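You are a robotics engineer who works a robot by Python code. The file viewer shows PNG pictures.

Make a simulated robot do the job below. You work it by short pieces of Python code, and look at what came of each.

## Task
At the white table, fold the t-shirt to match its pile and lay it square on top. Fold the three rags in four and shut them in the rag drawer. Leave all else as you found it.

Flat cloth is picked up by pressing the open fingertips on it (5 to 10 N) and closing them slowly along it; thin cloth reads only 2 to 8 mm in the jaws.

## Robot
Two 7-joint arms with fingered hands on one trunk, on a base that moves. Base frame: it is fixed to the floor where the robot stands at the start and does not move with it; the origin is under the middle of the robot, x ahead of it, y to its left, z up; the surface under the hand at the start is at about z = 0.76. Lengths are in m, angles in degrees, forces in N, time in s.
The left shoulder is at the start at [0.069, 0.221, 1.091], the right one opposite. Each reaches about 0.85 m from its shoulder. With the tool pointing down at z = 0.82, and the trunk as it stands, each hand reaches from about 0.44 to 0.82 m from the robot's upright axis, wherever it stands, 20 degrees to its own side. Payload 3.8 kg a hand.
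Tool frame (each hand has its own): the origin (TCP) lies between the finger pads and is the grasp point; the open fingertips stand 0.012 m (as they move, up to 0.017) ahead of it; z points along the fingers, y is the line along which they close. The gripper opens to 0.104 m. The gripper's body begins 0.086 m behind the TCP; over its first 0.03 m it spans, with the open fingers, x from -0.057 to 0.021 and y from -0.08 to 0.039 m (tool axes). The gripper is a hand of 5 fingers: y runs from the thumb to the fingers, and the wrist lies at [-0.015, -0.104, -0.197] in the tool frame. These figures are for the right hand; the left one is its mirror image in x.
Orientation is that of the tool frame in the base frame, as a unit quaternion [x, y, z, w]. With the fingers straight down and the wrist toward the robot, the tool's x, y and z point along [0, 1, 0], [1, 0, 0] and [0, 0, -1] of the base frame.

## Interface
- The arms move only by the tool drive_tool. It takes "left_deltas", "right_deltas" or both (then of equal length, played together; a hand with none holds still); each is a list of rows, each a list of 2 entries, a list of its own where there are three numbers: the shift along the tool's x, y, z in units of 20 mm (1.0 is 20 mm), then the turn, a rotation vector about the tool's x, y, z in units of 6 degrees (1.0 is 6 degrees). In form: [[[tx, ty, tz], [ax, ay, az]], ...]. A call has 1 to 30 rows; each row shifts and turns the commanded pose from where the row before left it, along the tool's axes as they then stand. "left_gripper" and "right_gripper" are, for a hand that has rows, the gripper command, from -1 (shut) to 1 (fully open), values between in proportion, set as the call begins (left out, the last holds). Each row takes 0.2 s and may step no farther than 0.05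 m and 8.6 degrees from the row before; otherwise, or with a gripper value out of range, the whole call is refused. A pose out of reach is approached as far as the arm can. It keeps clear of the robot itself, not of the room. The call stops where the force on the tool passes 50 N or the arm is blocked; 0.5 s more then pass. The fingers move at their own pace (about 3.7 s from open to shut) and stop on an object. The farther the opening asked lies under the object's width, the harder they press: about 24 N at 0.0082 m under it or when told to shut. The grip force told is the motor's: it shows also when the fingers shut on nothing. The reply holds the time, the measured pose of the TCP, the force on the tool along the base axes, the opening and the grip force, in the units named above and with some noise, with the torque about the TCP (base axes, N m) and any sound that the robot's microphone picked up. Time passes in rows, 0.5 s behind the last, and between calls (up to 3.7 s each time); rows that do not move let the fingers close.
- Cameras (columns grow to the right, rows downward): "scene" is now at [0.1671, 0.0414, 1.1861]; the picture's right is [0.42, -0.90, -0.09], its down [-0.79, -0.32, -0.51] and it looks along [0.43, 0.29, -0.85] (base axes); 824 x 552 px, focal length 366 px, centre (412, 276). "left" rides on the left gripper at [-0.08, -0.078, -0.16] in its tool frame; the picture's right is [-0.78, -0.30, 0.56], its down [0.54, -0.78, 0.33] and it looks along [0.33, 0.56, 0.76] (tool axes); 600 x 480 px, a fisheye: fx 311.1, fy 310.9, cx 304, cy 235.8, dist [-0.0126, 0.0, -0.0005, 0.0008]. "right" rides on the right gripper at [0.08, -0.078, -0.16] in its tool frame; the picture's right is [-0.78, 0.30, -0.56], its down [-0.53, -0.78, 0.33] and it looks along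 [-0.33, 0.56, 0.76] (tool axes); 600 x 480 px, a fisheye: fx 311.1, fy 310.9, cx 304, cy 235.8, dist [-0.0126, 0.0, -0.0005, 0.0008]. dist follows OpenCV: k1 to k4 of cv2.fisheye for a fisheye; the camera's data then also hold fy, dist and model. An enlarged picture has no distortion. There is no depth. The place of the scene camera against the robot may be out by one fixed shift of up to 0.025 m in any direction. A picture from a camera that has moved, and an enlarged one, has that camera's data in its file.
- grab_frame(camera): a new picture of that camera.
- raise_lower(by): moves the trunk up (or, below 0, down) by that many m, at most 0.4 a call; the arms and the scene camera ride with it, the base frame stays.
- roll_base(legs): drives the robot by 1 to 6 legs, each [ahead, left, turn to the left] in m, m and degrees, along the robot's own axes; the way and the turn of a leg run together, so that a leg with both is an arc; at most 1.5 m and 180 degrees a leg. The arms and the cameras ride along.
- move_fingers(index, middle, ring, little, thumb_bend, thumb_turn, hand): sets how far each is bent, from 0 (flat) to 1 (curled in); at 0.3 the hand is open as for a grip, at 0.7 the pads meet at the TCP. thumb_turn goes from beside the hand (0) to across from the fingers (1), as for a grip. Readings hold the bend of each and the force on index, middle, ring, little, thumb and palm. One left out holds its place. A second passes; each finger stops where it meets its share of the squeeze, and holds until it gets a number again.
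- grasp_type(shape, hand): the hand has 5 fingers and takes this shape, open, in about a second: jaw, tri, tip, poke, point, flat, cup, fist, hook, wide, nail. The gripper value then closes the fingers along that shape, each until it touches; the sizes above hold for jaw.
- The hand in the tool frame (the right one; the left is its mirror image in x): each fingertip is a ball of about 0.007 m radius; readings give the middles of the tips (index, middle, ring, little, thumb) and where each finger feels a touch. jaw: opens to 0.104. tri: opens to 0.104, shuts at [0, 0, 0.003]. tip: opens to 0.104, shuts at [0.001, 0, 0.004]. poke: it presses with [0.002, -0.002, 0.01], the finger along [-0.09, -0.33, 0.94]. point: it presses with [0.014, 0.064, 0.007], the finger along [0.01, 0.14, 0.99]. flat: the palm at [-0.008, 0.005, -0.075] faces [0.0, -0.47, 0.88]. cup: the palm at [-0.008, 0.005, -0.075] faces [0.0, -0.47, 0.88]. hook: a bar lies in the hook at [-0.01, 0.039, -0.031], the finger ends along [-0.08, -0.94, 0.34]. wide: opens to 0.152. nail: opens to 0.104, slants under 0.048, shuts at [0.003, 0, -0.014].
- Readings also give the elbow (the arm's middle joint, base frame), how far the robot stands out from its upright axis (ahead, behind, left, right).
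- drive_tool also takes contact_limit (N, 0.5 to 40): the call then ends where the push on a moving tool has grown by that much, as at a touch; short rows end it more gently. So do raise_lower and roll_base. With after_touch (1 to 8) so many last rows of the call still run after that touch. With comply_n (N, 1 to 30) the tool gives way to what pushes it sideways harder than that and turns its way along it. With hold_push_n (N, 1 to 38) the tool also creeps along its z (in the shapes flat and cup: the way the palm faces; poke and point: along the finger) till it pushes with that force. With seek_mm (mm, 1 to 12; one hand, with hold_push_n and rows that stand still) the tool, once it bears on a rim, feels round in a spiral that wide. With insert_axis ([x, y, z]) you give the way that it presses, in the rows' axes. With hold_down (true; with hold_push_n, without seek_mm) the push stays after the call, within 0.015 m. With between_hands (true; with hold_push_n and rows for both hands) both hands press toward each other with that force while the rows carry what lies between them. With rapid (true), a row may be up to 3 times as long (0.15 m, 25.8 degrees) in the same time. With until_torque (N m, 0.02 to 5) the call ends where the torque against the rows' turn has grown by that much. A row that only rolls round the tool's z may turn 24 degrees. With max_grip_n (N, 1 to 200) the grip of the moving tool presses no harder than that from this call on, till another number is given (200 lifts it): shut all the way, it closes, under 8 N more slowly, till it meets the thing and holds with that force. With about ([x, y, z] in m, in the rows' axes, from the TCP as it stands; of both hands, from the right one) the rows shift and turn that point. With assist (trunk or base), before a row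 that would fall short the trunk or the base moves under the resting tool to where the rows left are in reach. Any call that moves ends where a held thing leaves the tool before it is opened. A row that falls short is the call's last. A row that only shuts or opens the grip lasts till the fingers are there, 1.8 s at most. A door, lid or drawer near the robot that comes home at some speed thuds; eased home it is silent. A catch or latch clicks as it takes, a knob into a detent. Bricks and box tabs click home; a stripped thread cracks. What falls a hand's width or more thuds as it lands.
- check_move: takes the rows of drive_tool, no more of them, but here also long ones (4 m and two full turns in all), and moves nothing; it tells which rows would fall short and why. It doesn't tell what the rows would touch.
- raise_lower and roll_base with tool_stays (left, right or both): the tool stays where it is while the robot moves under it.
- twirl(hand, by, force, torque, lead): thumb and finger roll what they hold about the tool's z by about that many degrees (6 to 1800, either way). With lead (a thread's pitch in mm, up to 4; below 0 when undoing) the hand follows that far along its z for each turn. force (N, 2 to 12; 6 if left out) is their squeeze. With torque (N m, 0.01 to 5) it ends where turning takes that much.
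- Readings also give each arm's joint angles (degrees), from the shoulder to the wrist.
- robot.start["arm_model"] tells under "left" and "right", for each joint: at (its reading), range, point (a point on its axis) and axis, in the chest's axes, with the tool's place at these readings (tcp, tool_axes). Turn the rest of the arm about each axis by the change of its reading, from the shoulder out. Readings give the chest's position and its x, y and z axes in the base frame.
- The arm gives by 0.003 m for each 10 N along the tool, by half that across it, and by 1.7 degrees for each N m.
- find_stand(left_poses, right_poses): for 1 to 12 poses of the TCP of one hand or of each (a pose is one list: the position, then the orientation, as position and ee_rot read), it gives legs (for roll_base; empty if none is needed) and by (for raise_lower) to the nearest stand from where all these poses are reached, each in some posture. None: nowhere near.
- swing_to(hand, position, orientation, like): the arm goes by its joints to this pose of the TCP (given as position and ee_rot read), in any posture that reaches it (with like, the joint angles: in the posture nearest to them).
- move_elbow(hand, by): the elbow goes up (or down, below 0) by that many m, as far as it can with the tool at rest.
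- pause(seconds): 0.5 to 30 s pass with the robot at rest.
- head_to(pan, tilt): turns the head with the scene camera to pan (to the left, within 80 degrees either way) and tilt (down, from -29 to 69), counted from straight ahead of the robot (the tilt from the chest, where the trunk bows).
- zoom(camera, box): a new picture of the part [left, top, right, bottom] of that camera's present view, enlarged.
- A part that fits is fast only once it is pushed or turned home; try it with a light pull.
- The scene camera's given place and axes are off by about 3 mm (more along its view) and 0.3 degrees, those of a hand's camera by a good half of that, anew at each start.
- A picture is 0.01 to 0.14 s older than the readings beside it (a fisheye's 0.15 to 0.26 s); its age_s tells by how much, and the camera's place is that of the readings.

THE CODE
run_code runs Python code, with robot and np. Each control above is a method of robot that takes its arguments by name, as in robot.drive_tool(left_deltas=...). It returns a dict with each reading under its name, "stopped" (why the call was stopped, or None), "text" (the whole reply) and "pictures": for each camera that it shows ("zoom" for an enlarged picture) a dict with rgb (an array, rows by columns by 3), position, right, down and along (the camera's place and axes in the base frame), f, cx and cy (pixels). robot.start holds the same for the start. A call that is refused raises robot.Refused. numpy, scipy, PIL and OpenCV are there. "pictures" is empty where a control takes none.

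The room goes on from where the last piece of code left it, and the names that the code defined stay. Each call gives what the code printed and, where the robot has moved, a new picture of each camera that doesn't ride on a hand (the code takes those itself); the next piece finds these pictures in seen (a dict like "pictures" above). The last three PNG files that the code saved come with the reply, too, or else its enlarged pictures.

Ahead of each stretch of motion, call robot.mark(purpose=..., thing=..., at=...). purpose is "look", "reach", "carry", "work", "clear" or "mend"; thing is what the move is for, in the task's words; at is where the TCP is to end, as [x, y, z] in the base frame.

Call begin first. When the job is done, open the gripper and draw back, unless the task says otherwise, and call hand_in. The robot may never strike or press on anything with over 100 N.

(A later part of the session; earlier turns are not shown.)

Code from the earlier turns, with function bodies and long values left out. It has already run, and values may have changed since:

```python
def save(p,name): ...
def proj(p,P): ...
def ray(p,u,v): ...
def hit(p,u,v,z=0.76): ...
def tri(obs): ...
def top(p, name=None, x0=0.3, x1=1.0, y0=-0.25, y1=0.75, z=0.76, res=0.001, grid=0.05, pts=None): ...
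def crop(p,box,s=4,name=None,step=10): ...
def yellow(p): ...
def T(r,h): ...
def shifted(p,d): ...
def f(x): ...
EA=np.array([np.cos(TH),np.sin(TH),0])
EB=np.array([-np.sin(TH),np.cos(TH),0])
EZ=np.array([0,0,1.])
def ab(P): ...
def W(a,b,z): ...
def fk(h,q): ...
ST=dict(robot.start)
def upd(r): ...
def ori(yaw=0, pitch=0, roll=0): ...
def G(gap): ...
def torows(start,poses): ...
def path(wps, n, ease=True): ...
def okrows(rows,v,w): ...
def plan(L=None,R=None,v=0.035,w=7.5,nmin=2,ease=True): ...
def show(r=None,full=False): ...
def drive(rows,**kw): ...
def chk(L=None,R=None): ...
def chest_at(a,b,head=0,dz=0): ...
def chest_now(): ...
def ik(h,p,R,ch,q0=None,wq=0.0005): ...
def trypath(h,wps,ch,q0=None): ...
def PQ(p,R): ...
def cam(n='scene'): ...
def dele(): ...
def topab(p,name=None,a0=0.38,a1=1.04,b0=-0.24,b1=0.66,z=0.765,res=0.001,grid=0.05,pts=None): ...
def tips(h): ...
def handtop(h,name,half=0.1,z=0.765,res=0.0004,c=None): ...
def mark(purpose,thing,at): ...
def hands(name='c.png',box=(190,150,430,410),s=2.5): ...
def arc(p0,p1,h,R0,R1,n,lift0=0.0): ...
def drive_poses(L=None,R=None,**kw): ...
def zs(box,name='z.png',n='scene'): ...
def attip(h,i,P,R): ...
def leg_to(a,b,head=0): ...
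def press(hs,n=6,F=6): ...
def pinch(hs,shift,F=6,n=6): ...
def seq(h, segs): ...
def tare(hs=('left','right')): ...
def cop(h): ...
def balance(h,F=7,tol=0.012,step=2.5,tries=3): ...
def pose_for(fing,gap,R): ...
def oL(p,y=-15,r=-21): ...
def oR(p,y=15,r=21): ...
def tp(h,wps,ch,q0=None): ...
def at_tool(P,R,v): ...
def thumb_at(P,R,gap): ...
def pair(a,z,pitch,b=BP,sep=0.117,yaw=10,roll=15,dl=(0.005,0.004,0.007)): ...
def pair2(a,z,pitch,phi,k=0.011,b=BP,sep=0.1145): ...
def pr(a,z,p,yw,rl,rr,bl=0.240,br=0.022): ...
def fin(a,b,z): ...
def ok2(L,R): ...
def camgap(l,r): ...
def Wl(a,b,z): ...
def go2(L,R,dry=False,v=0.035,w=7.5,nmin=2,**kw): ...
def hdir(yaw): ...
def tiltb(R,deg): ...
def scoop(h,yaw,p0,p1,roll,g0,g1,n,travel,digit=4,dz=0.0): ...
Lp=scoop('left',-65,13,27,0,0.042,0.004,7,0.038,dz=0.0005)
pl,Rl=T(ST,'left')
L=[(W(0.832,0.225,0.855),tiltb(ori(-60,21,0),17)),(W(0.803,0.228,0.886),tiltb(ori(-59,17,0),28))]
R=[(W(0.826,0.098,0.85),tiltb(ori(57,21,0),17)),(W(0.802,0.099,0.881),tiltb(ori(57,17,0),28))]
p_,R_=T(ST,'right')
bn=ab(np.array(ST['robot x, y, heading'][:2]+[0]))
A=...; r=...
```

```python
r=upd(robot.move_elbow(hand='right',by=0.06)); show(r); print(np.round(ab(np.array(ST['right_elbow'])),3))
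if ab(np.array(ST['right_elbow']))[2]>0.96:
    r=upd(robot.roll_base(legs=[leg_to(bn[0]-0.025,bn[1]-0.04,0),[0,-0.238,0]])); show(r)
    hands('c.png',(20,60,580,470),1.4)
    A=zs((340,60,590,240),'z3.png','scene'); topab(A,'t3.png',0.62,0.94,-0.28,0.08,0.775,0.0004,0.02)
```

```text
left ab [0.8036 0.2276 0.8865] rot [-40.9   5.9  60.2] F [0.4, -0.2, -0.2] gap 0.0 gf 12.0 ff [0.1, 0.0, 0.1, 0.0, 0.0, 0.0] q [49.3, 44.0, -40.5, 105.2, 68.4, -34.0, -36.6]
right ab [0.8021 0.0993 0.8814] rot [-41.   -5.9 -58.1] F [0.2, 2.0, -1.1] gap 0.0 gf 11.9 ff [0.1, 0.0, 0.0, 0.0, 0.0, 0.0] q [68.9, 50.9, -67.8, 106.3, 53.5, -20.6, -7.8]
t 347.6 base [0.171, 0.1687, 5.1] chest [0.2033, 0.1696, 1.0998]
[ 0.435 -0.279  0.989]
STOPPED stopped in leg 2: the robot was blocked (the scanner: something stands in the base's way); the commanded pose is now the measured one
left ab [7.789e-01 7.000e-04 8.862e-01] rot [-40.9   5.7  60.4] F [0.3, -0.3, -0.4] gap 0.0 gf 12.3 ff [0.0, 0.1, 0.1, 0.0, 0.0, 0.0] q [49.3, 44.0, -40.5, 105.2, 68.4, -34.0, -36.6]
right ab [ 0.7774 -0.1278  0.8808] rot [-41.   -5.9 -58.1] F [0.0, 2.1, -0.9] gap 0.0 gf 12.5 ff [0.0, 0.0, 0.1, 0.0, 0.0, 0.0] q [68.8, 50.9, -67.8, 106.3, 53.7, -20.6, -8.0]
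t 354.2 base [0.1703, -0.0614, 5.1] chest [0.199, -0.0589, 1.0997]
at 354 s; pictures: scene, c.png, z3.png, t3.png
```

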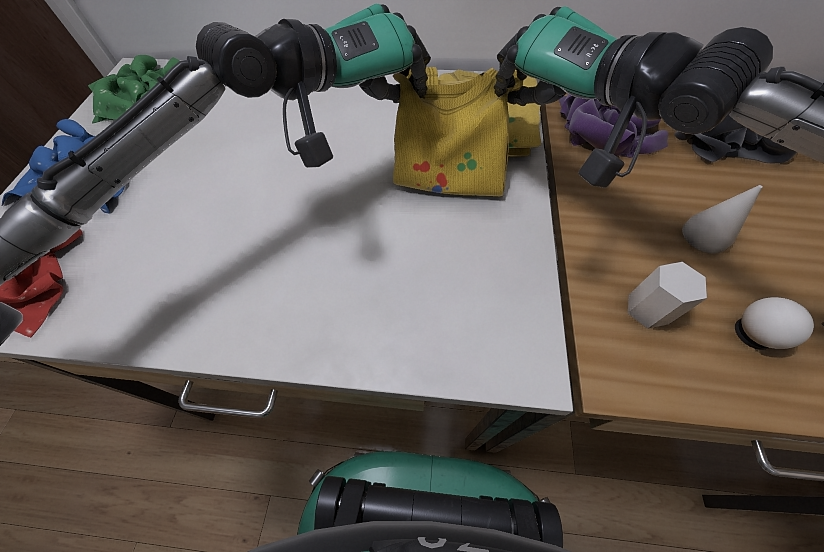

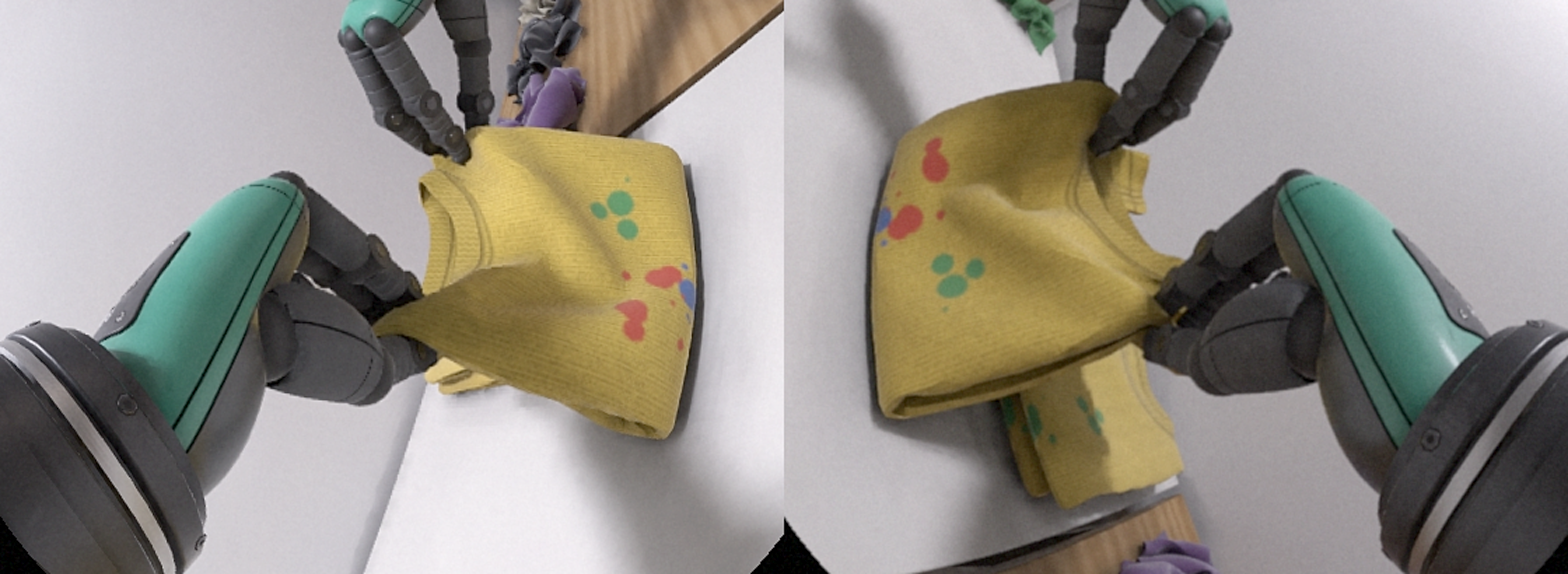

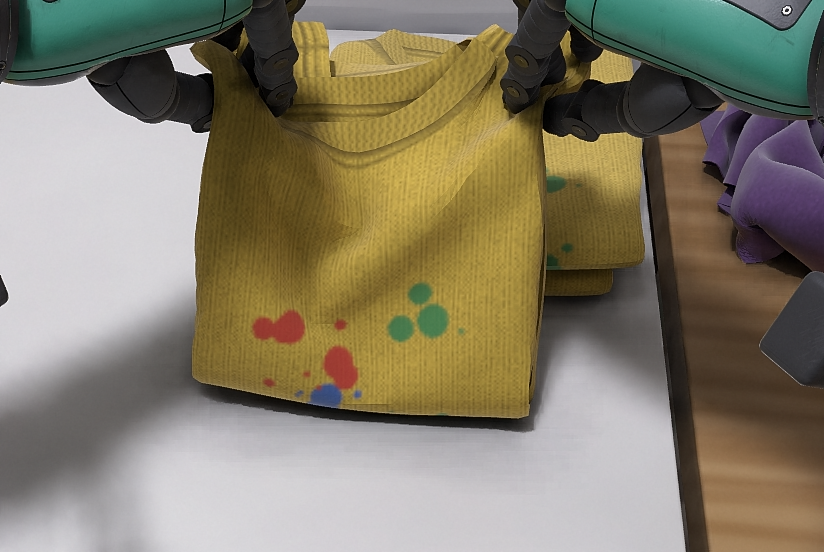

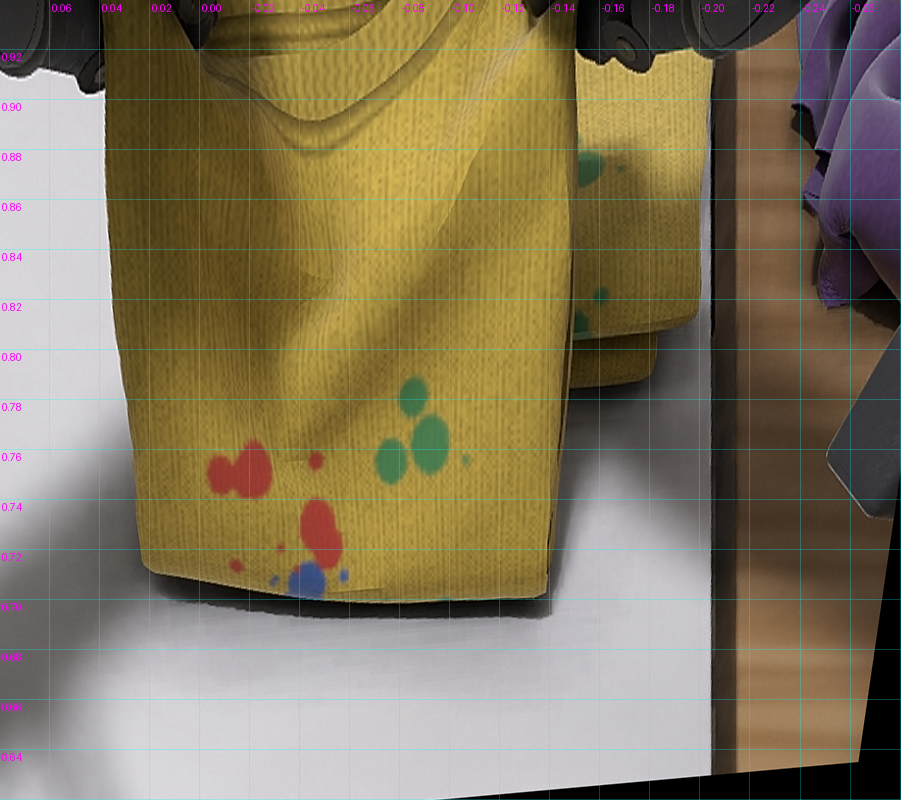

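```python
print(r['text'][:900])
bn=ab(np.array(ST['robot x, y, heading'][:2]+[0])); print(bn)
for ba in (bn[0],0.175,0.19):
  ch=chest_at(ba,bn[1],0.1)
  for yw,pt,tb in ((58,25,0),(58,25,8),(52,27,4),(48,28,4)):
    fl=(W(0.922,-0.05,0.825),tiltb(ori(-yw-3,pt,0),tb)); fr=(W(0.92,-0.178,0.818),tiltb(ori(yw,pt,0),tb))
    print(round(ba,3),yw,pt,tb,tp('left',[fl],ch),tp('right',[fr],ch))
```

```text
clock: 354.2
left_position: [0.7759, 0.0686, 0.8862]
left_ee_rot: [0.905, 0.26, 0.277, 0.191]
left_force: [0.3, -0.3, -0.4]
left_wrist_torque: [-0.06, 0.0, 0.0]
left_finger_gap: 0.0
left_grasp_force: 12.3
left_shape: jaw
left_bend: [0.67, 0.7, 0.72, 0.72, 0.7, 1.0]
left_finger forces: [0.0, 0.1, 0.1, 0.0, 0.0, 0.0]
left_fingertips: [[-0.0054, 0.0074, 0.0051], [0.0104, 0.004, 0.0055], [0.0279, 0.0003, -0.0001], [0.0435, 0.0012, -0.0126], [-0.0002, -0.0105, 0.0037]]
left_joint angles: [49.3, 44.0, -40.5, 105.2, 68.4, -34.0, -36.6]
left_elbow: [0.354, 0.367, 0.928]
right_position: [0.7856, -0.0596, 0.8808]
right_ee_rot: [0.199, 0.92, 0.215, 0.262]
right_force: [0.0, 2.1, -0.9]
right_wrist_torque: [-0.08, -0.01, -0.17]
right_finger_gap: 0.0
right_grasp_force: 12.5
right_shape: jaw
right_bend: [0.66, 0.69, 0.72, 0.72, 0.7, 1.0]
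right_finger forces: [0.0, 0.0, 0.1, 0.0, 0.0, 0.0]
right_fingert
[ 0.16430059 -0.07600898  0.        ]
0.164 58 25 0 ['5/11'] ['0/20']
0.164 58 25 8 ['0/29'] ['0/37']
0.164 52 27 4 ['0/37'] ['0/44']
0.164 48 28 4 ['0/44'] ['0/50']
0.175 58 25 0 ['0/22'] ['0/33']
0.175 58 25 8 ['0/38'] ['0/44']
0.175 52 27 4 ['0/44'] ['0/50']
0.175 48 28 4 ['0/50'] ['0/55']
0.19 58 25 0 ['0/38'] ['0/44']
0.19 58 25 8 ['0/48'] ['0/52']
0.19 52 27 4 ['0/53'] ['0/57']
0.19 48 28 4 ['0/58'] ['0/62']
at 354 s; pictures: none, as the robot has not moved
```

```python
L=[(W(0.785,-0.03,0.912),tiltb(ori(-59,17,0),28)),(W(0.805,-0.05,0.926),tiltb(ori(-59,17,0),28)),(W(0.838,-0.051,0.922),tiltb(ori(-59,18,0),26))]
R=[(W(0.786,-0.158,0.909),tiltb(ori(57,17,0),28)),(W(0.808,-0.178,0.923),tiltb(ori(57,17,0),28)),(W(0.842,-0.179,0.919),tiltb(ori(57,18,0),26))]
r=go2(L,R,v=0.018)
print(np.round(ab(np.array(ST['right_elbow'])),3))
hands('c.png',(20,60,580,470),1.4)
A=zs((380,20,620,200),'z3.png','scene'); topab(A,'t3.png',0.70,0.94,-0.26,0.04,0.80,0.0004,0.02)
```

```text
n 8 camgap 0.249 tcpgap 0.128 ok
left ab [ 0.8376 -0.051   0.9222] rot [-39.7   4.3  60.3] F [0.5, -0.4, 0.3] gap 0.0 gf 12.1 ff [0.0, 0.0, 0.0, 0.0, 0.0, 0.0] q [61.9, 29.8, -43.5, 89.8, 66.8, -40.0, -36.6]
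right ab [ 0.8423 -0.179   0.919 ] rot [-40.4  -4.1 -58.1] F [-0.3, 2.0, -0.8] gap 0.0 gf 11.9 ff [0.0, 0.0, 0.1, 0.0, 0.1, 0.1] q [78.2, 49.4, -68.7, 90.4, 95.9, -23.1, -45.1]
t 356.4 base [0.1703, -0.0614, 5.1] chest [0.1988, -0.0589, 1.0997]
[ 0.43  -0.5    1.017]
at 357 s; pictures: scene, c.png, z3.png, t3.png
```

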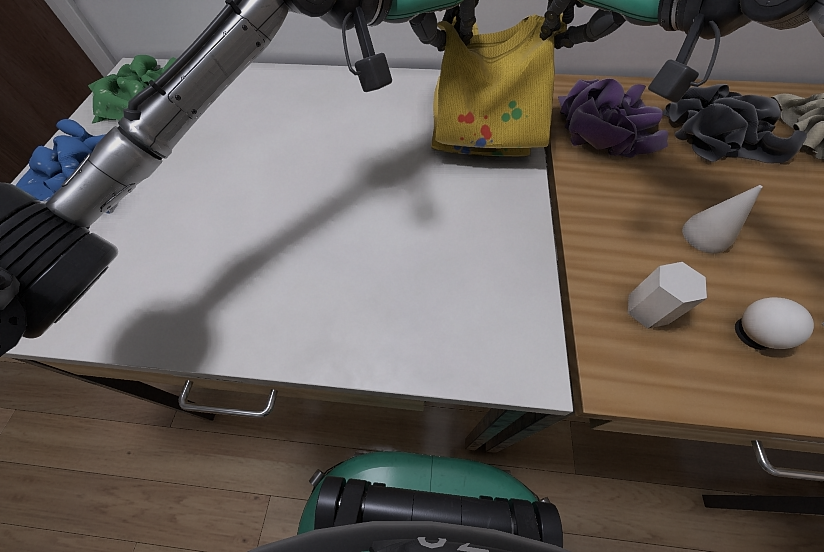

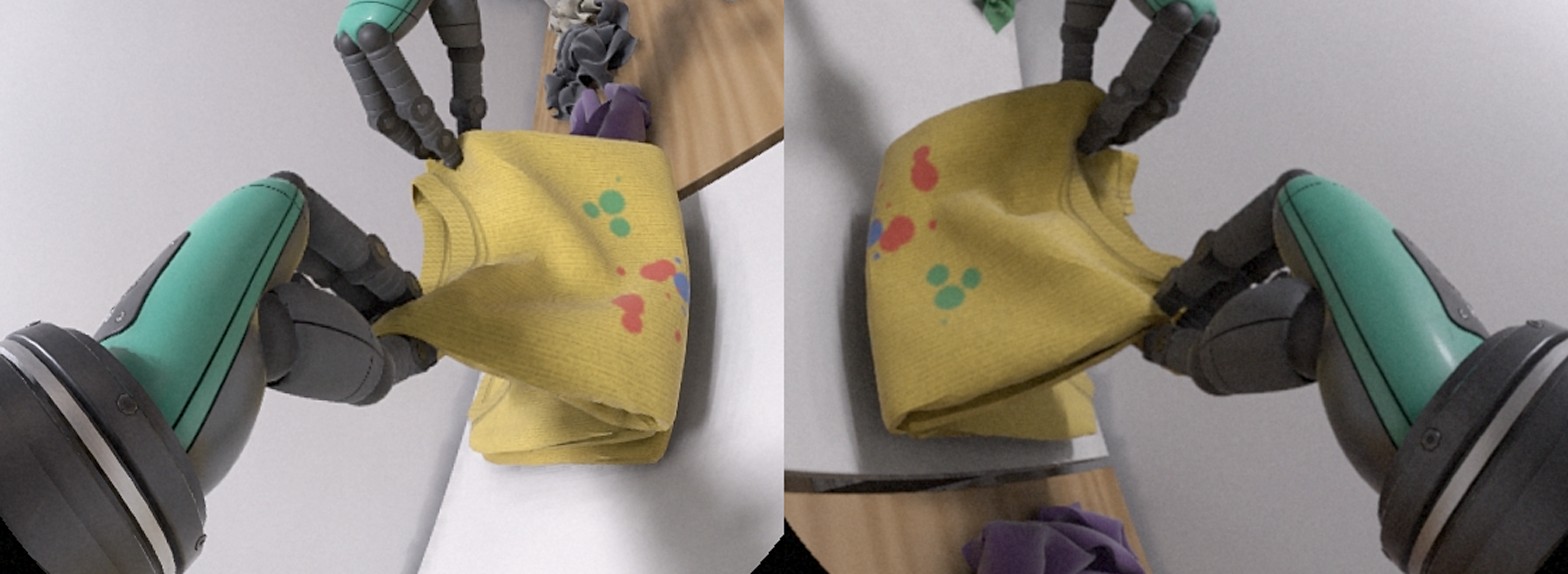

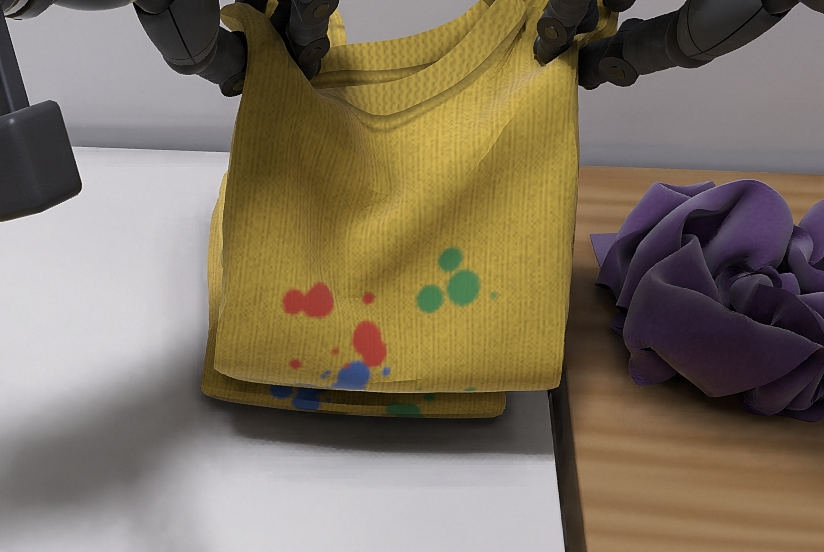

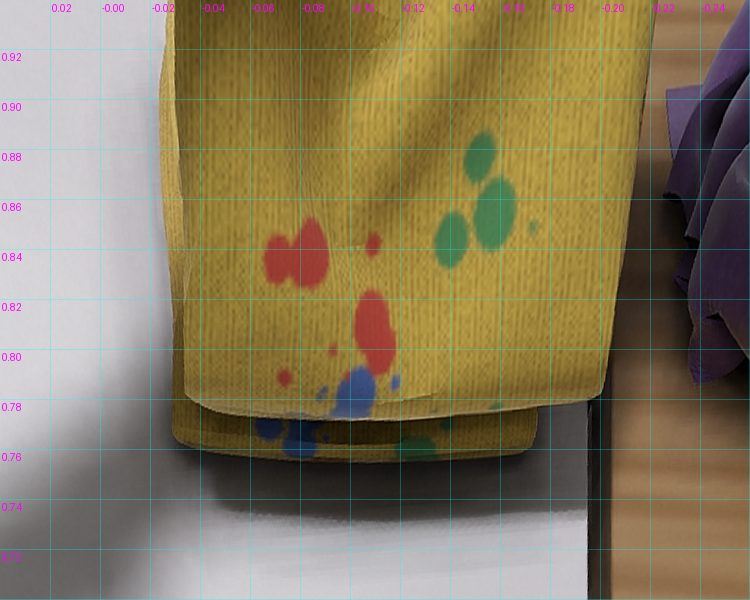

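```python
L=[(W(0.875,-0.047,0.892),tiltb(ori(-59,20,0),19)),(W(0.900,-0.045,0.860),tiltb(ori(-59,23,0),11)),(W(0.910,-0.044,0.835),tiltb(ori(-58,25,0),6))]
R=[(W(0.879,-0.175,0.888),tiltb(ori(57,20,0),19)),(W(0.904,-0.173,0.854),tiltb(ori(56,23,0),11)),(W(0.914,-0.172,0.828),tiltb(ori(56,25,0),6))]
r=go2(L,R,v=0.018)
print(np.round(ab(np.array(ST['right_elbow'])),3))
hands('c.png',(20,60,580,470),1.4)
A=zs((380,20,620,200),'z3.png','scene'); topab(A,'t3.png',0.72,1.02,-0.26,0.04,0.815,0.0004,0.02)
```

```text
n 9 camgap 0.254 tcpgap 0.128 ok
left ab [ 0.9108 -0.0439  0.8353] rot [-28.4  -9.8  58. ] F [-0.2, 0.1, 0.3] gap 0.0 gf 12.2 ff [0.0, 0.0, 0.0, 0.1, 0.1, 0.1] q [71.7, 11.3, -38.3, 42.4, 90.4, -47.9, -66.2]
right ab [ 0.9133 -0.1723  0.828 ] rot [-28.5   9.3 -56.1] F [0.0, 1.7, 0.0] gap 0.0 gf 12.5 ff [0.0, 0.0, 0.0, 0.1, 0.1, 0.0] q [76.8, 23.4, -59.3, 43.9, 116.6, -42.7, -72.0]
t 359.0 base [0.1703, -0.0614, 5.1] chest [0.1989, -0.059, 1.0998]
[ 0.491 -0.389  0.988]
at 359 s; pictures: scene, c.png, z3.png, t3.png
```

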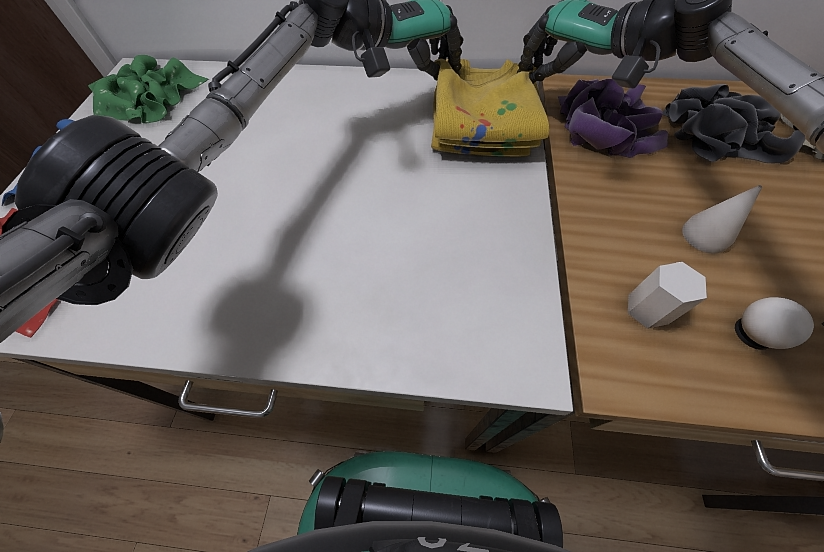

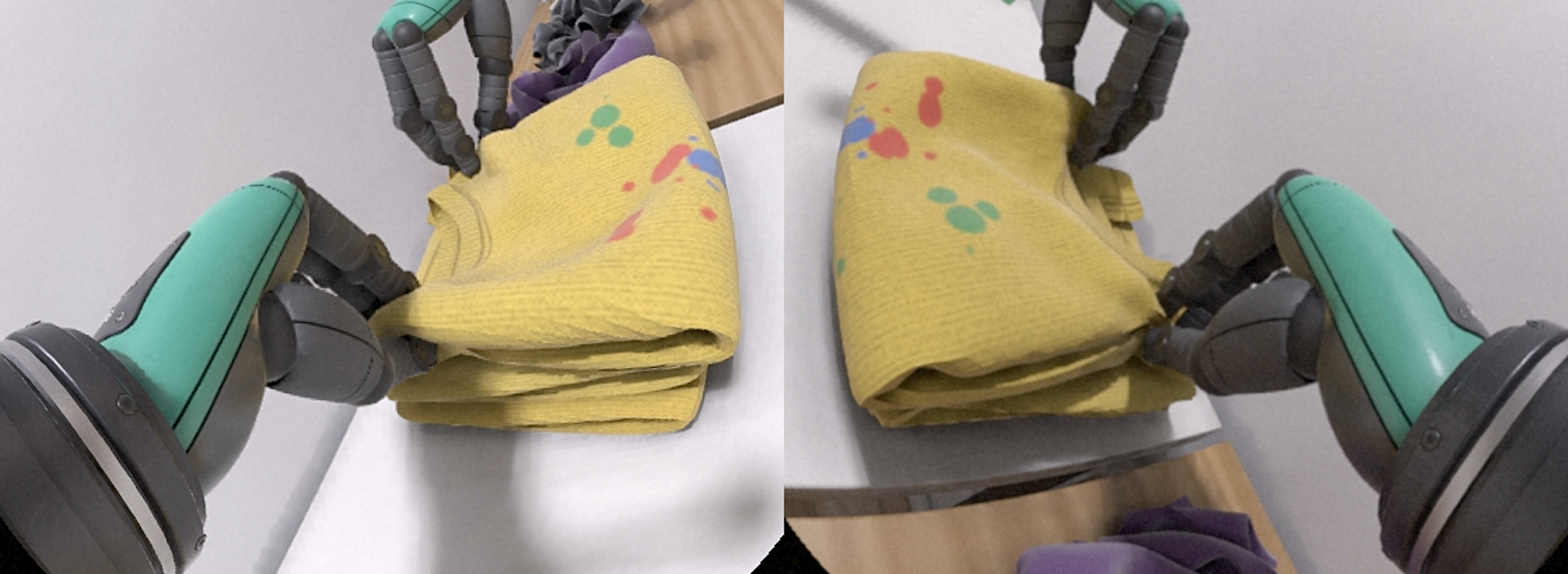

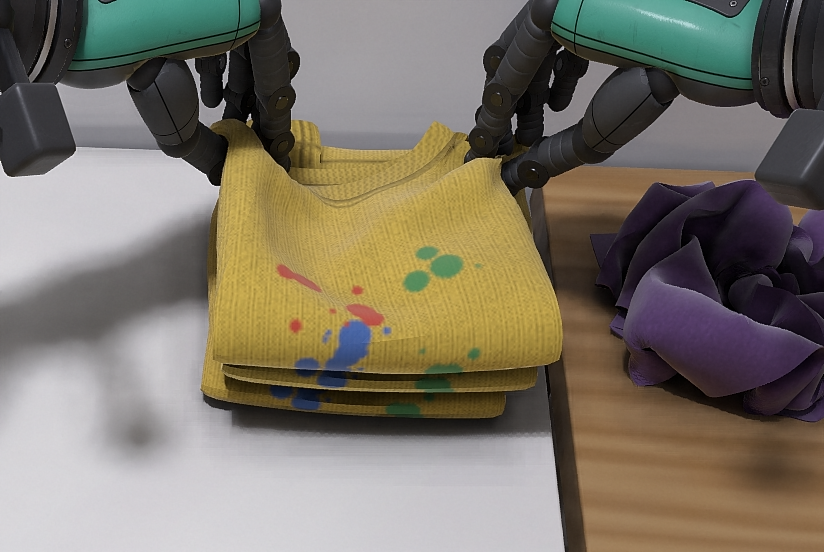

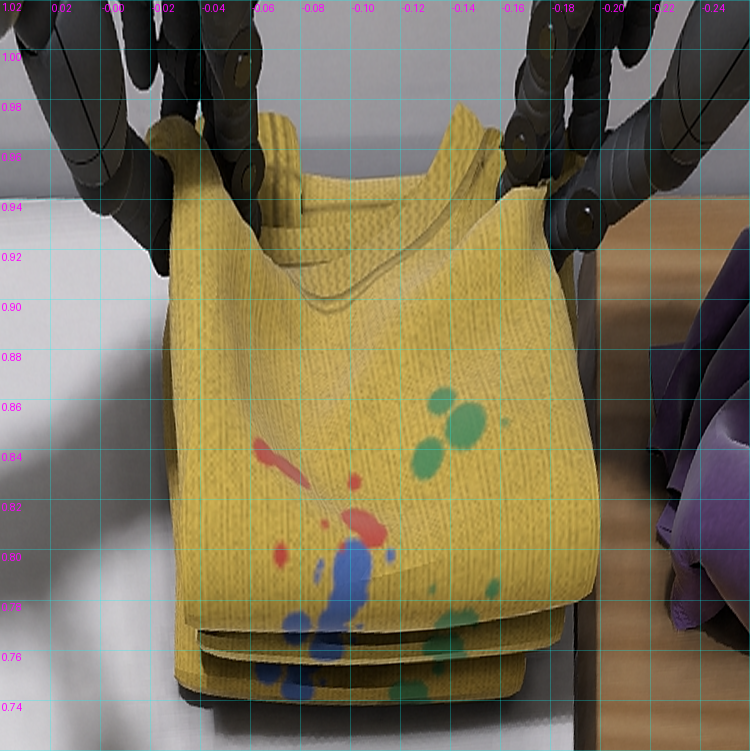

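```python
pl,Rl=T(ST,'left'); pr_,Rr=T(ST,'right')
r=go2([(pl+EA*0.009-EZ*0.008+EB*0.002,Rl)],[(pr_+EA*0.009-EZ*0.008-EB*0.002,Rr)],nmin=3)
if r:
    pl,Rl=T(ST,'left'); pr_,Rr=T(ST,'right')
    mark('clear','t-shirt',pr_-EB*0.05+EZ*0.07-EA*0.04)
    Lp=seq('left',[([(pl-hdir(-58)*0.014+EZ*0.007,Rl)],6),([(pl-hdir(-70)*0.035+EZ*0.016,Rl)],2),([(pl-hdir(-55)*0.075+EZ*0.07,ori(-50,18,0))],4)])
    Rp=seq('right',[([(pr_-hdir(56)*0.014+EZ*0.008,Rr)],6),([(pr_-hdir(65)*0.03+EZ*0.024,Rr)],2),([(pr_-hdir(35)*0.06+EZ*0.085,ori(48,18,0))],4)])
    t=ok2(Lp,Rp); print(t[:300])
    if 'every row' in t:
        r=drive_poses(Lp,Rp,left_gripper=G(0.034),right_gripper=G(0.034)); show(r)
hands('c.png',(20,60,580,470),1.4)
A=zs((400,40,600,180),'z3.png','scene'); topab(A,'t3.png',0.72,1.02,-0.26,0.04,0.815,0.0004,0.02)
```

```text
n 3 camgap 0.275 tcpgap 0.130 ok
left ab [ 0.9191 -0.0424  0.8277] rot [-28.4  -9.9  58. ] F [-0.8, -1.0, 2.0] gap 0.0 gf 12.0 ff [0.0, 0.0, 0.0, 0.0, 0.1, 0.0] q [74.1, 8.3, -36.7, 34.5, 92.2, -48.6, -71.9]
right ab [ 0.922  -0.1738  0.8203] rot [-28.6   9.2 -56. ] F [-0.7, 1.5, 0.5] gap 0.0 gf 11.6 ff [0.1, 0.1, 0.0, 0.0, 0.1, 0.1] q [77.8, 19.4, -57.5, 35.8, 117.8, -44.9, -77.2]
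t 360.1 base [0.1703, -0.0614, 5.1] chest [0.1985, -0.059, 1.0998]
every row is in reach
left fingertips at the last pose, as now bent (base frame): [[0.873, 0.086, 0.894], [0.883, 0.099, 0.892], [0.891, 0.115, 0.897], [0.899, 0.128, 0.909], [0.865, 0.101, 0.89]]
right fingertips at the last pose, as now bent (base frame): [[0.89, -0.121, 0.903], [0.902, -0.132, 0.
left ab [0.8769 0.0189 0.8968] rot [-16.8  -7.5  49.2] F [0.3, -0.4, -0.1] gap 0.0355 gf 0.1 ff [0.0, 0.1, 0.0, 0.0, 0.1, 0.0] q [74.2, 26.8, -45.4, 65.7, 78.8, -55.6, -30.5]
right ab [ 0.8736 -0.2077  0.9053] rot [-16.8   7.8 -47.4] F [-0.1, 1.2, -0.5] gap 0.0353 gf 0.1 ff [0.1, 0.1, 0.0, 0.0, 0.0, 0.1] q [88.7, 39.2, -73.1, 67.9, 102.9, -43.8, -31.3]
t 363.7 base [0.1703, -0.0614, 5.1] chest [0.1991, -0.0589, 1.0998]
at 364 s; pictures: scene, c.png, z3.png, t3.png
```

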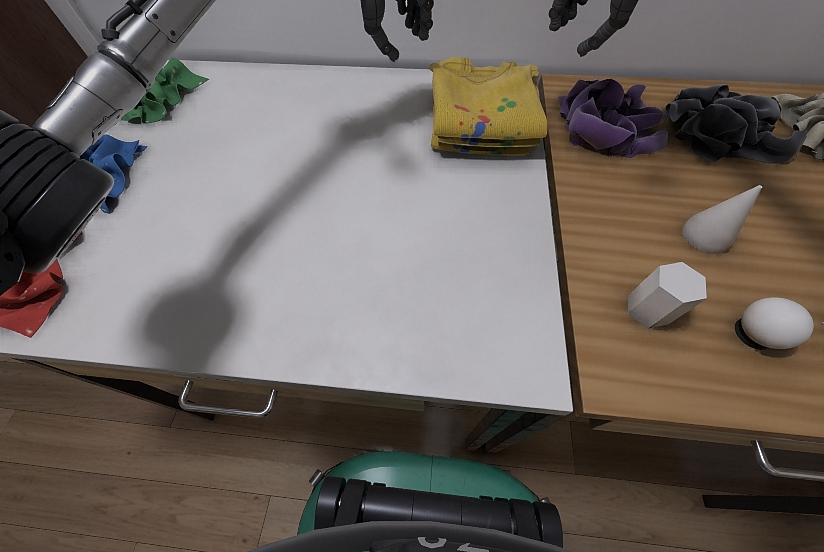

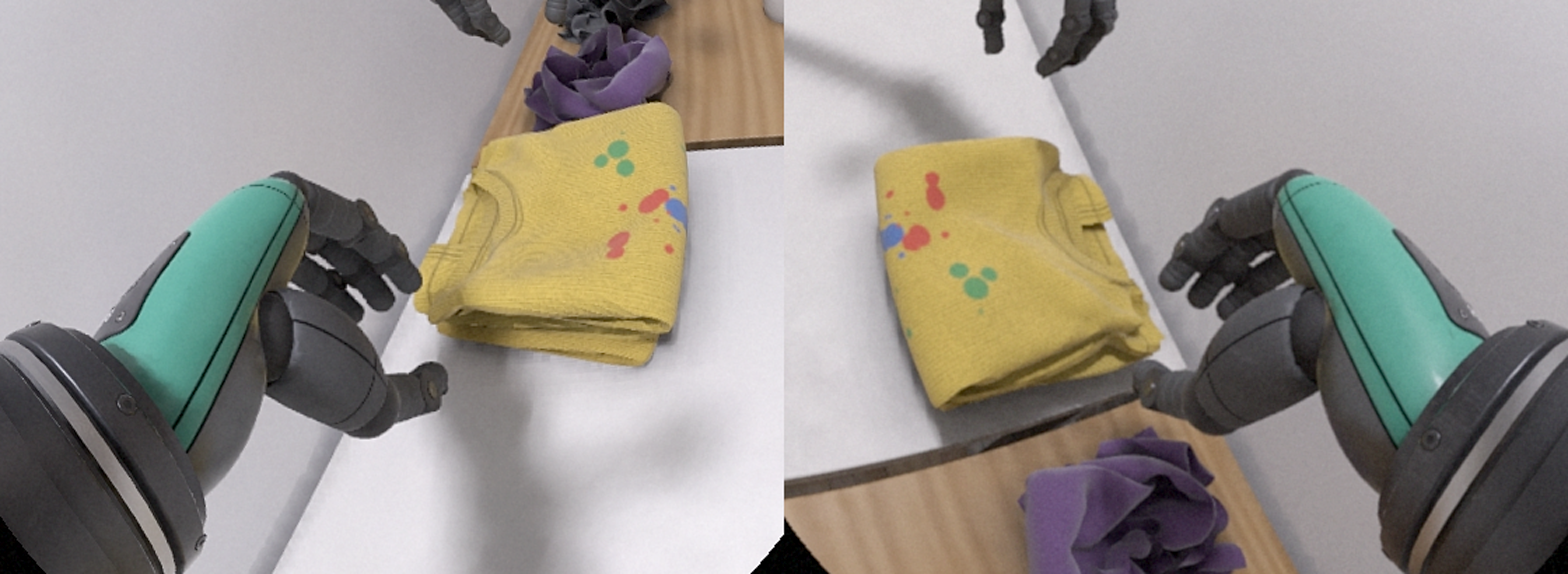

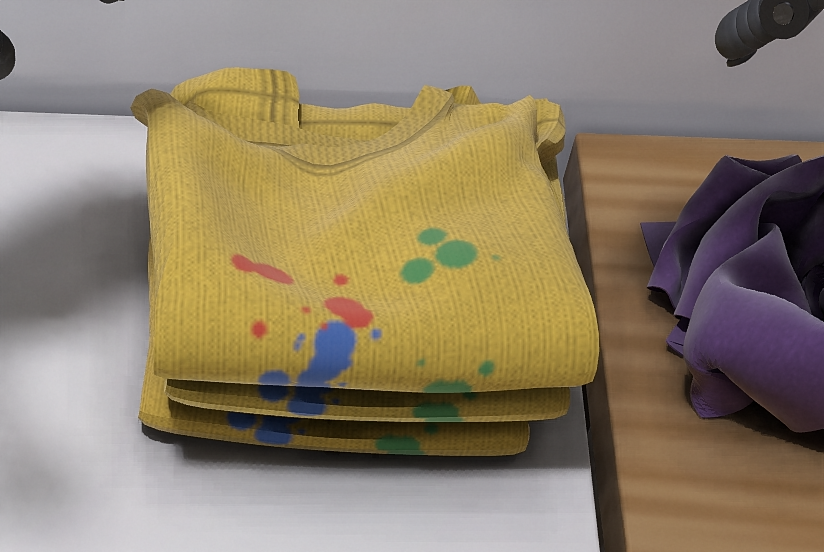

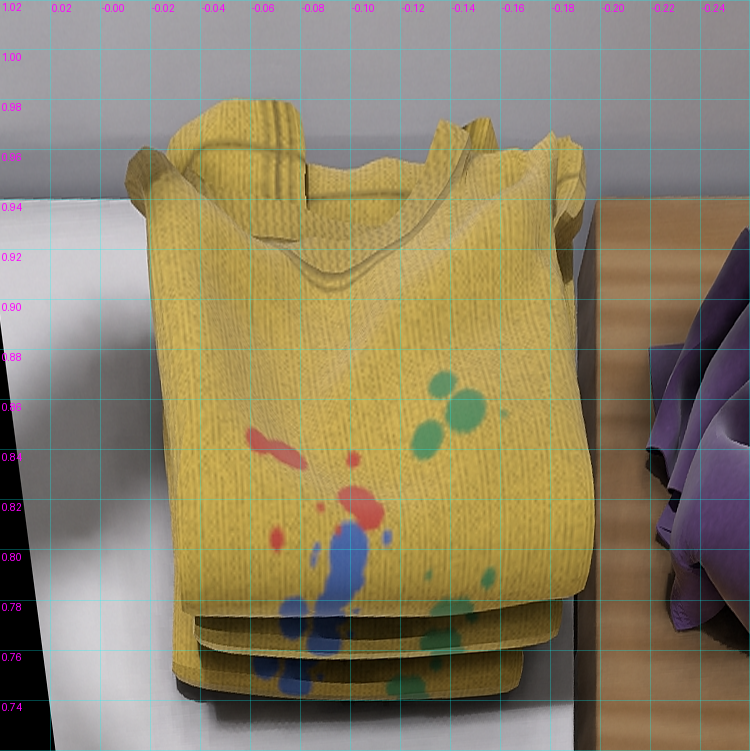

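```python
A=zs((300,120,530,350),'z1.png','left')
B=zs((70,140,300,370),'z2.png','right')
C=zs((420,45,560,165),'z3.png','scene')
```

```text
at 364 s; pictures: z1.png, z2.png, z3.png
```

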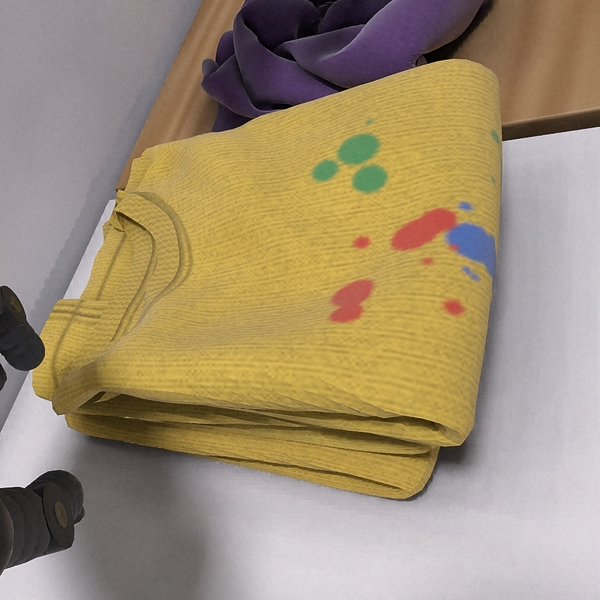

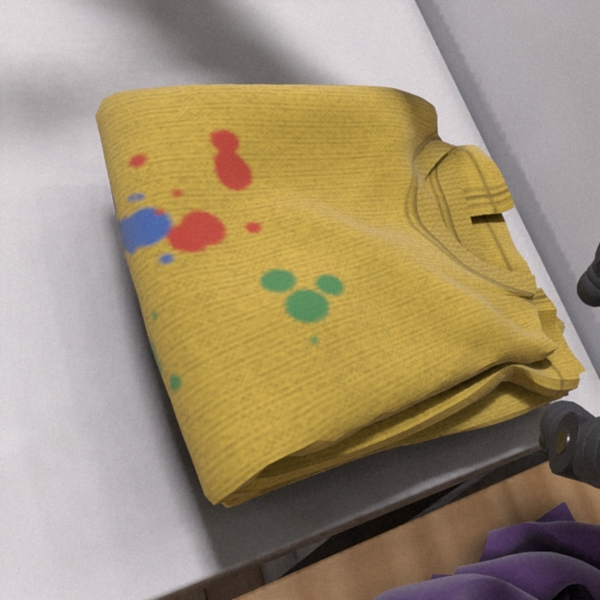

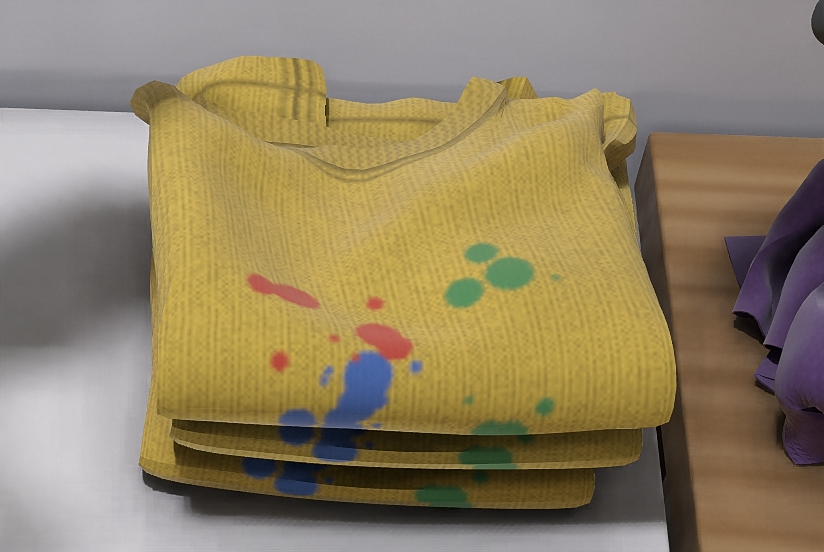

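```python
obs={'green big':[(A,359,149),(B,307,305),(C,509,273)],
'red dot':[(A,362,243),(B,253,228),(C,375,303)],
'red low':[(A,454,307),(B,138,160),(C,280,361)],
'red left':[(A,347,312),(B,224,140),(C,258,282)],
'green crease':[(A,496,136),(B,175,382),(C,545,406)],
'L hem flap':[(A,60,299),(B,513,209),(C,325,66)],
'L shoulder':[(A,57,412),(C,133,100)],
'R shoulder':[(B,552,352),(C,598,91)],
'crease L':[(A,458,445),(C,160,417)],
'crease R':[(B,213,503),(C,668,420)]}
for k,o in obs.items():
    X,res=tri(o); print(k,np.round(ab(X),4),res)
```

```text
green big [ 0.8266 -0.1405  0.8346] [0.0031 0.0032 0.0006]
red dot [ 0.8198 -0.0993  0.8261] [0.0033 0.0036 0.0007]
red low [ 0.7872 -0.0698  0.8276] [0.003  0.0031 0.0005]
red left [ 0.8149 -0.0618  0.835 ] [0.0033 0.0037 0.0005]
green crease [ 0.7869 -0.1545  0.8165] [0.0029 0.0028 0.0004]
L hem flap [ 0.9712 -0.0792  0.8168] [0.0056 0.0057 0.002 ]
L shoulder [ 0.9425 -0.0121  0.8192] [0.001 0.001]
R shoulder [ 0.9319 -0.1769  0.8314] [0.0028 0.0028]
crease L [ 0.7891 -0.0332  0.8029] [0.0001 0.0001]
crease R [ 0.7885 -0.1947  0.8122] [0.0003 0.0003]
at 364 s; pictures: none, as the robot has not moved
```

```python
Rf=ori(-22,28,0)
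def palm(a,b,z): return (W(a,b,z)-Rf.apply([0.008,0.005,-0.075]),Rf)
print(ab(palm(0.81,-0.10,0.83)[0]))
mark('work','t-shirt',palm(0.81,-0.10,0.83)[0])
r=upd(robot.grasp_type(shape='flat',hand='left')); show(r,True)
tt=np.array(ST['left_fingertips']); n_=np.array([0,-0.47,0.88]); print((tt-[0.008,0.005,-0.075])@n_)
L=[palm(0.80,-0.04,0.925),palm(0.812,-0.10,0.88)]
R=[(W(0.70,-0.26,0.98),ori(25,15,0))]
r=go2(L,R)
print(np.round([ab(t) for t in tips('left')],3))
hands('c.png',(20,60,580,470),1.4)
```

```text
[ 0.83555636 -0.11895372  0.76143157]
left ab [0.8768 0.0188 0.8969] rot [-16.9  -7.5  49.2] F [0.3, -0.4, -0.1] gap 0.096 gf 0.0 ff [0.1, 0.0, 0.0, 0.1, 0.0, 0.1] q [74.2, 26.8, -45.4, 65.7, 78.8, -55.6, -30.5]
   tips [[-0.0119, 0.094, -0.0219], [0.0103, 0.104, -0.0168], [0.0316, 0.092, -0.0183], [0.0532, 0.0708, -0.0304], [-0.0438, 0.0539, -0.046]] bend [0.02, 0.02, 0.05, 0.09, 0.34, 0.21]
right ab [ 0.8736 -0.208   0.9055] rot [-16.8   7.8 -47.4] F [-0.1, 1.2, -0.4] gap 0.0353 gf 0.1 ff [0.1, 0.1, 0.0, 0.0, 0.1, 0.1] q [88.7, 39.3, -73.1, 67.9, 102.9, -43.8, -31.3]
   tips [[0.0062, 0.0239, 0.004], [-0.0113, 0.0243, 0.0038], [-0.0277, 0.0254, -0.0006], [-0.0417, 0.0261, -0.0129], [0.0006, -0.0254, 0.0033]] bend [0.57, 0.57, 0.57, 0.57, 0.56, 1.0]
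t 364.6 base [0.1703, -0.0614, 5.1] chest [0.199, -0.0589, 1.0999]
[0.004898 0.004686 0.009006 0.008322 0.002537]
n 8 camgap 0.208 tcpgap 0.211 ok
left ab [ 0.8364 -0.1192  0.8116] rot [-27.7  -5.4  21.7] F [0.3, -0.2, 0.3] gap 0.0 gf 0.2 ff [0.0, 0.1, 0.0, 0.0, 0.1, 0.0] q [54.2, 14.1, -51.4, 84.3, 6.5, -44.8, 37.5]
right ab [ 0.7003 -0.2601  0.9805] rot [-14.6   3.3 -25.1] F [0.1, 0.9, -0.4] gap 0.0353 gf 0.1 ff [0.0, 0.0, 0.1, 0.0, 0.1, 0.1] q [98.6, 74.0, -77.0, 124.2, 69.9, -52.5, 32.1]
t 367.2 base [0.1703, -0.0614, 5.1] chest [0.1989, -0.059, 1.1]
[[ 0.9   -0.157  0.879]
 [ 0.918 -0.142  0.879]
 [ 0.917 -0.118  0.879]
 [ 0.903 -0.087  0.879]
 [ 0.847 -0.166  0.88 ]]
at 367 s; pictures: scene, c.png
```

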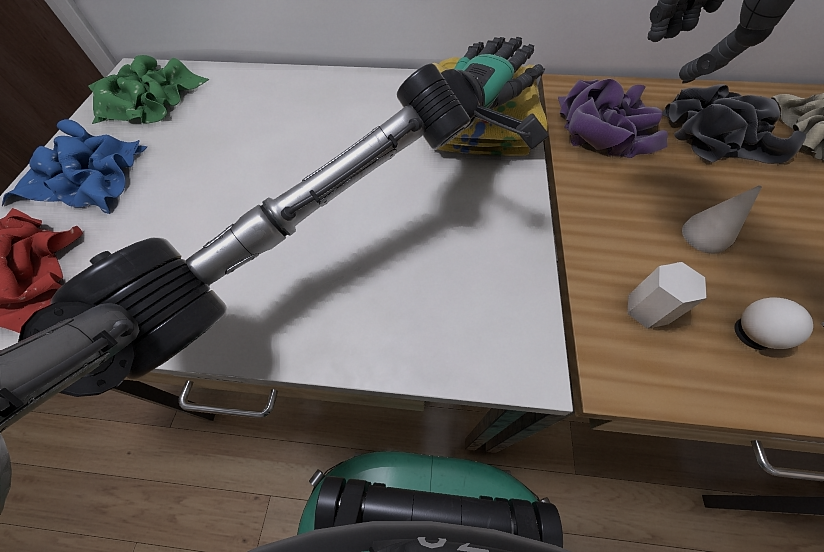

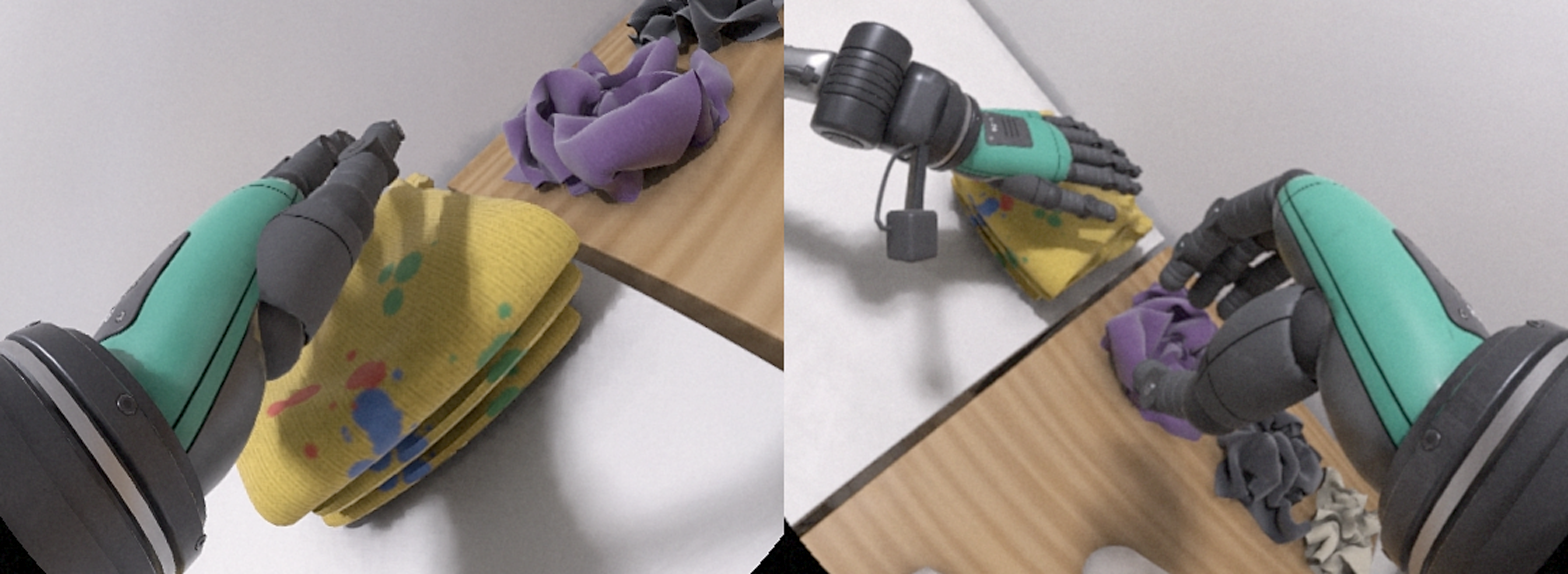

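```python
print(np.round(ab(np.array(ST['left_elbow'])),3))
pl,Rl=T(ST,'left')
r=drive_poses(seq('left',[([(pl-EZ*0.06+EA*0.003-EB*0.006,Rl)],8)]),None,contact_limit=7); show(r)
print(np.round([ab(t) for t in tips('left')],3), np.round(ab(np.array(ST['left_elbow'])),3))
B=zs((20,60,320,290),'z2.png','right')
pl,Rl=T(ST,'left')
mark('clear','t-shirt',W(0.72,0.10,0.88))
r=go2([(pl+EZ*0.05,Rl),(W(0.72,0.10,0.88),ori(-15,20,0))],None)
C=zs((420,45,560,165),'z3.png','scene')
B=cam('right'); 
```

```text
[0.44  0.194 0.891]
left ab [ 0.8383 -0.1252  0.7542] rot [-28.   -5.5  21.7] F [0.1, 0.4, 4.2] gap 0.0 gf 0.1 ff [0.0, 0.0, 0.0, 0.0, 0.0, 0.1] q [50.3, 10.9, -51.6, 76.3, 0.0, -36.7, 39.7]
right ab [ 0.6998 -0.2601  0.9807] rot [-14.6   3.3 -25.1] F [0.1, 1.0, -0.5] gap 0.0353 gf 0.1 ff [0.1, 0.0, 0.1, 0.0, 0.0, 0.0] q [98.6, 74.0, -77.0, 124.2, 69.8, -52.5, 32.1]
t 370.1 base [0.1703, -0.0614, 5.1] chest [0.1981, -0.0587, 1.1001]
[[ 0.902 -0.164  0.822]
 [ 0.919 -0.147  0.822]
 [ 0.919 -0.124  0.822]
 [ 0.904 -0.093  0.822]
 [ 0.848 -0.173  0.823]] [0.427 0.178 0.876]
n 14 camgap 0.220 tcpgap 0.246 ok
left ab [0.722  0.1007 0.8786] rot [-19.6  -2.7  14.9] F [0.5, -0.2, 0.3] gap 0.096 gf 0.1 ff [0.0, 0.1, 0.0, 0.1, 0.1, 0.0] q [38.7, 55.0, -31.0, 124.8, 32.6, -59.8, 37.0]
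right ab [ 0.7004 -0.2604  0.9803] rot [-14.6   3.3 -25.1] F [-0.4, 1.3, -0.7] gap 0.0353 gf 0.1 ff [0.0, 0.1, 0.1, 0.0, 0.0, 0.0] q [98.6, 74.1, -76.9, 124.1, 70.0, -52.5, 32.0]
t 373.7 base [0.1703, -0.0614, 5.1] chest [0.1987, -0.0586, 1.0998]
at 374 s; pictures: scene, z2.png, z3.png
```

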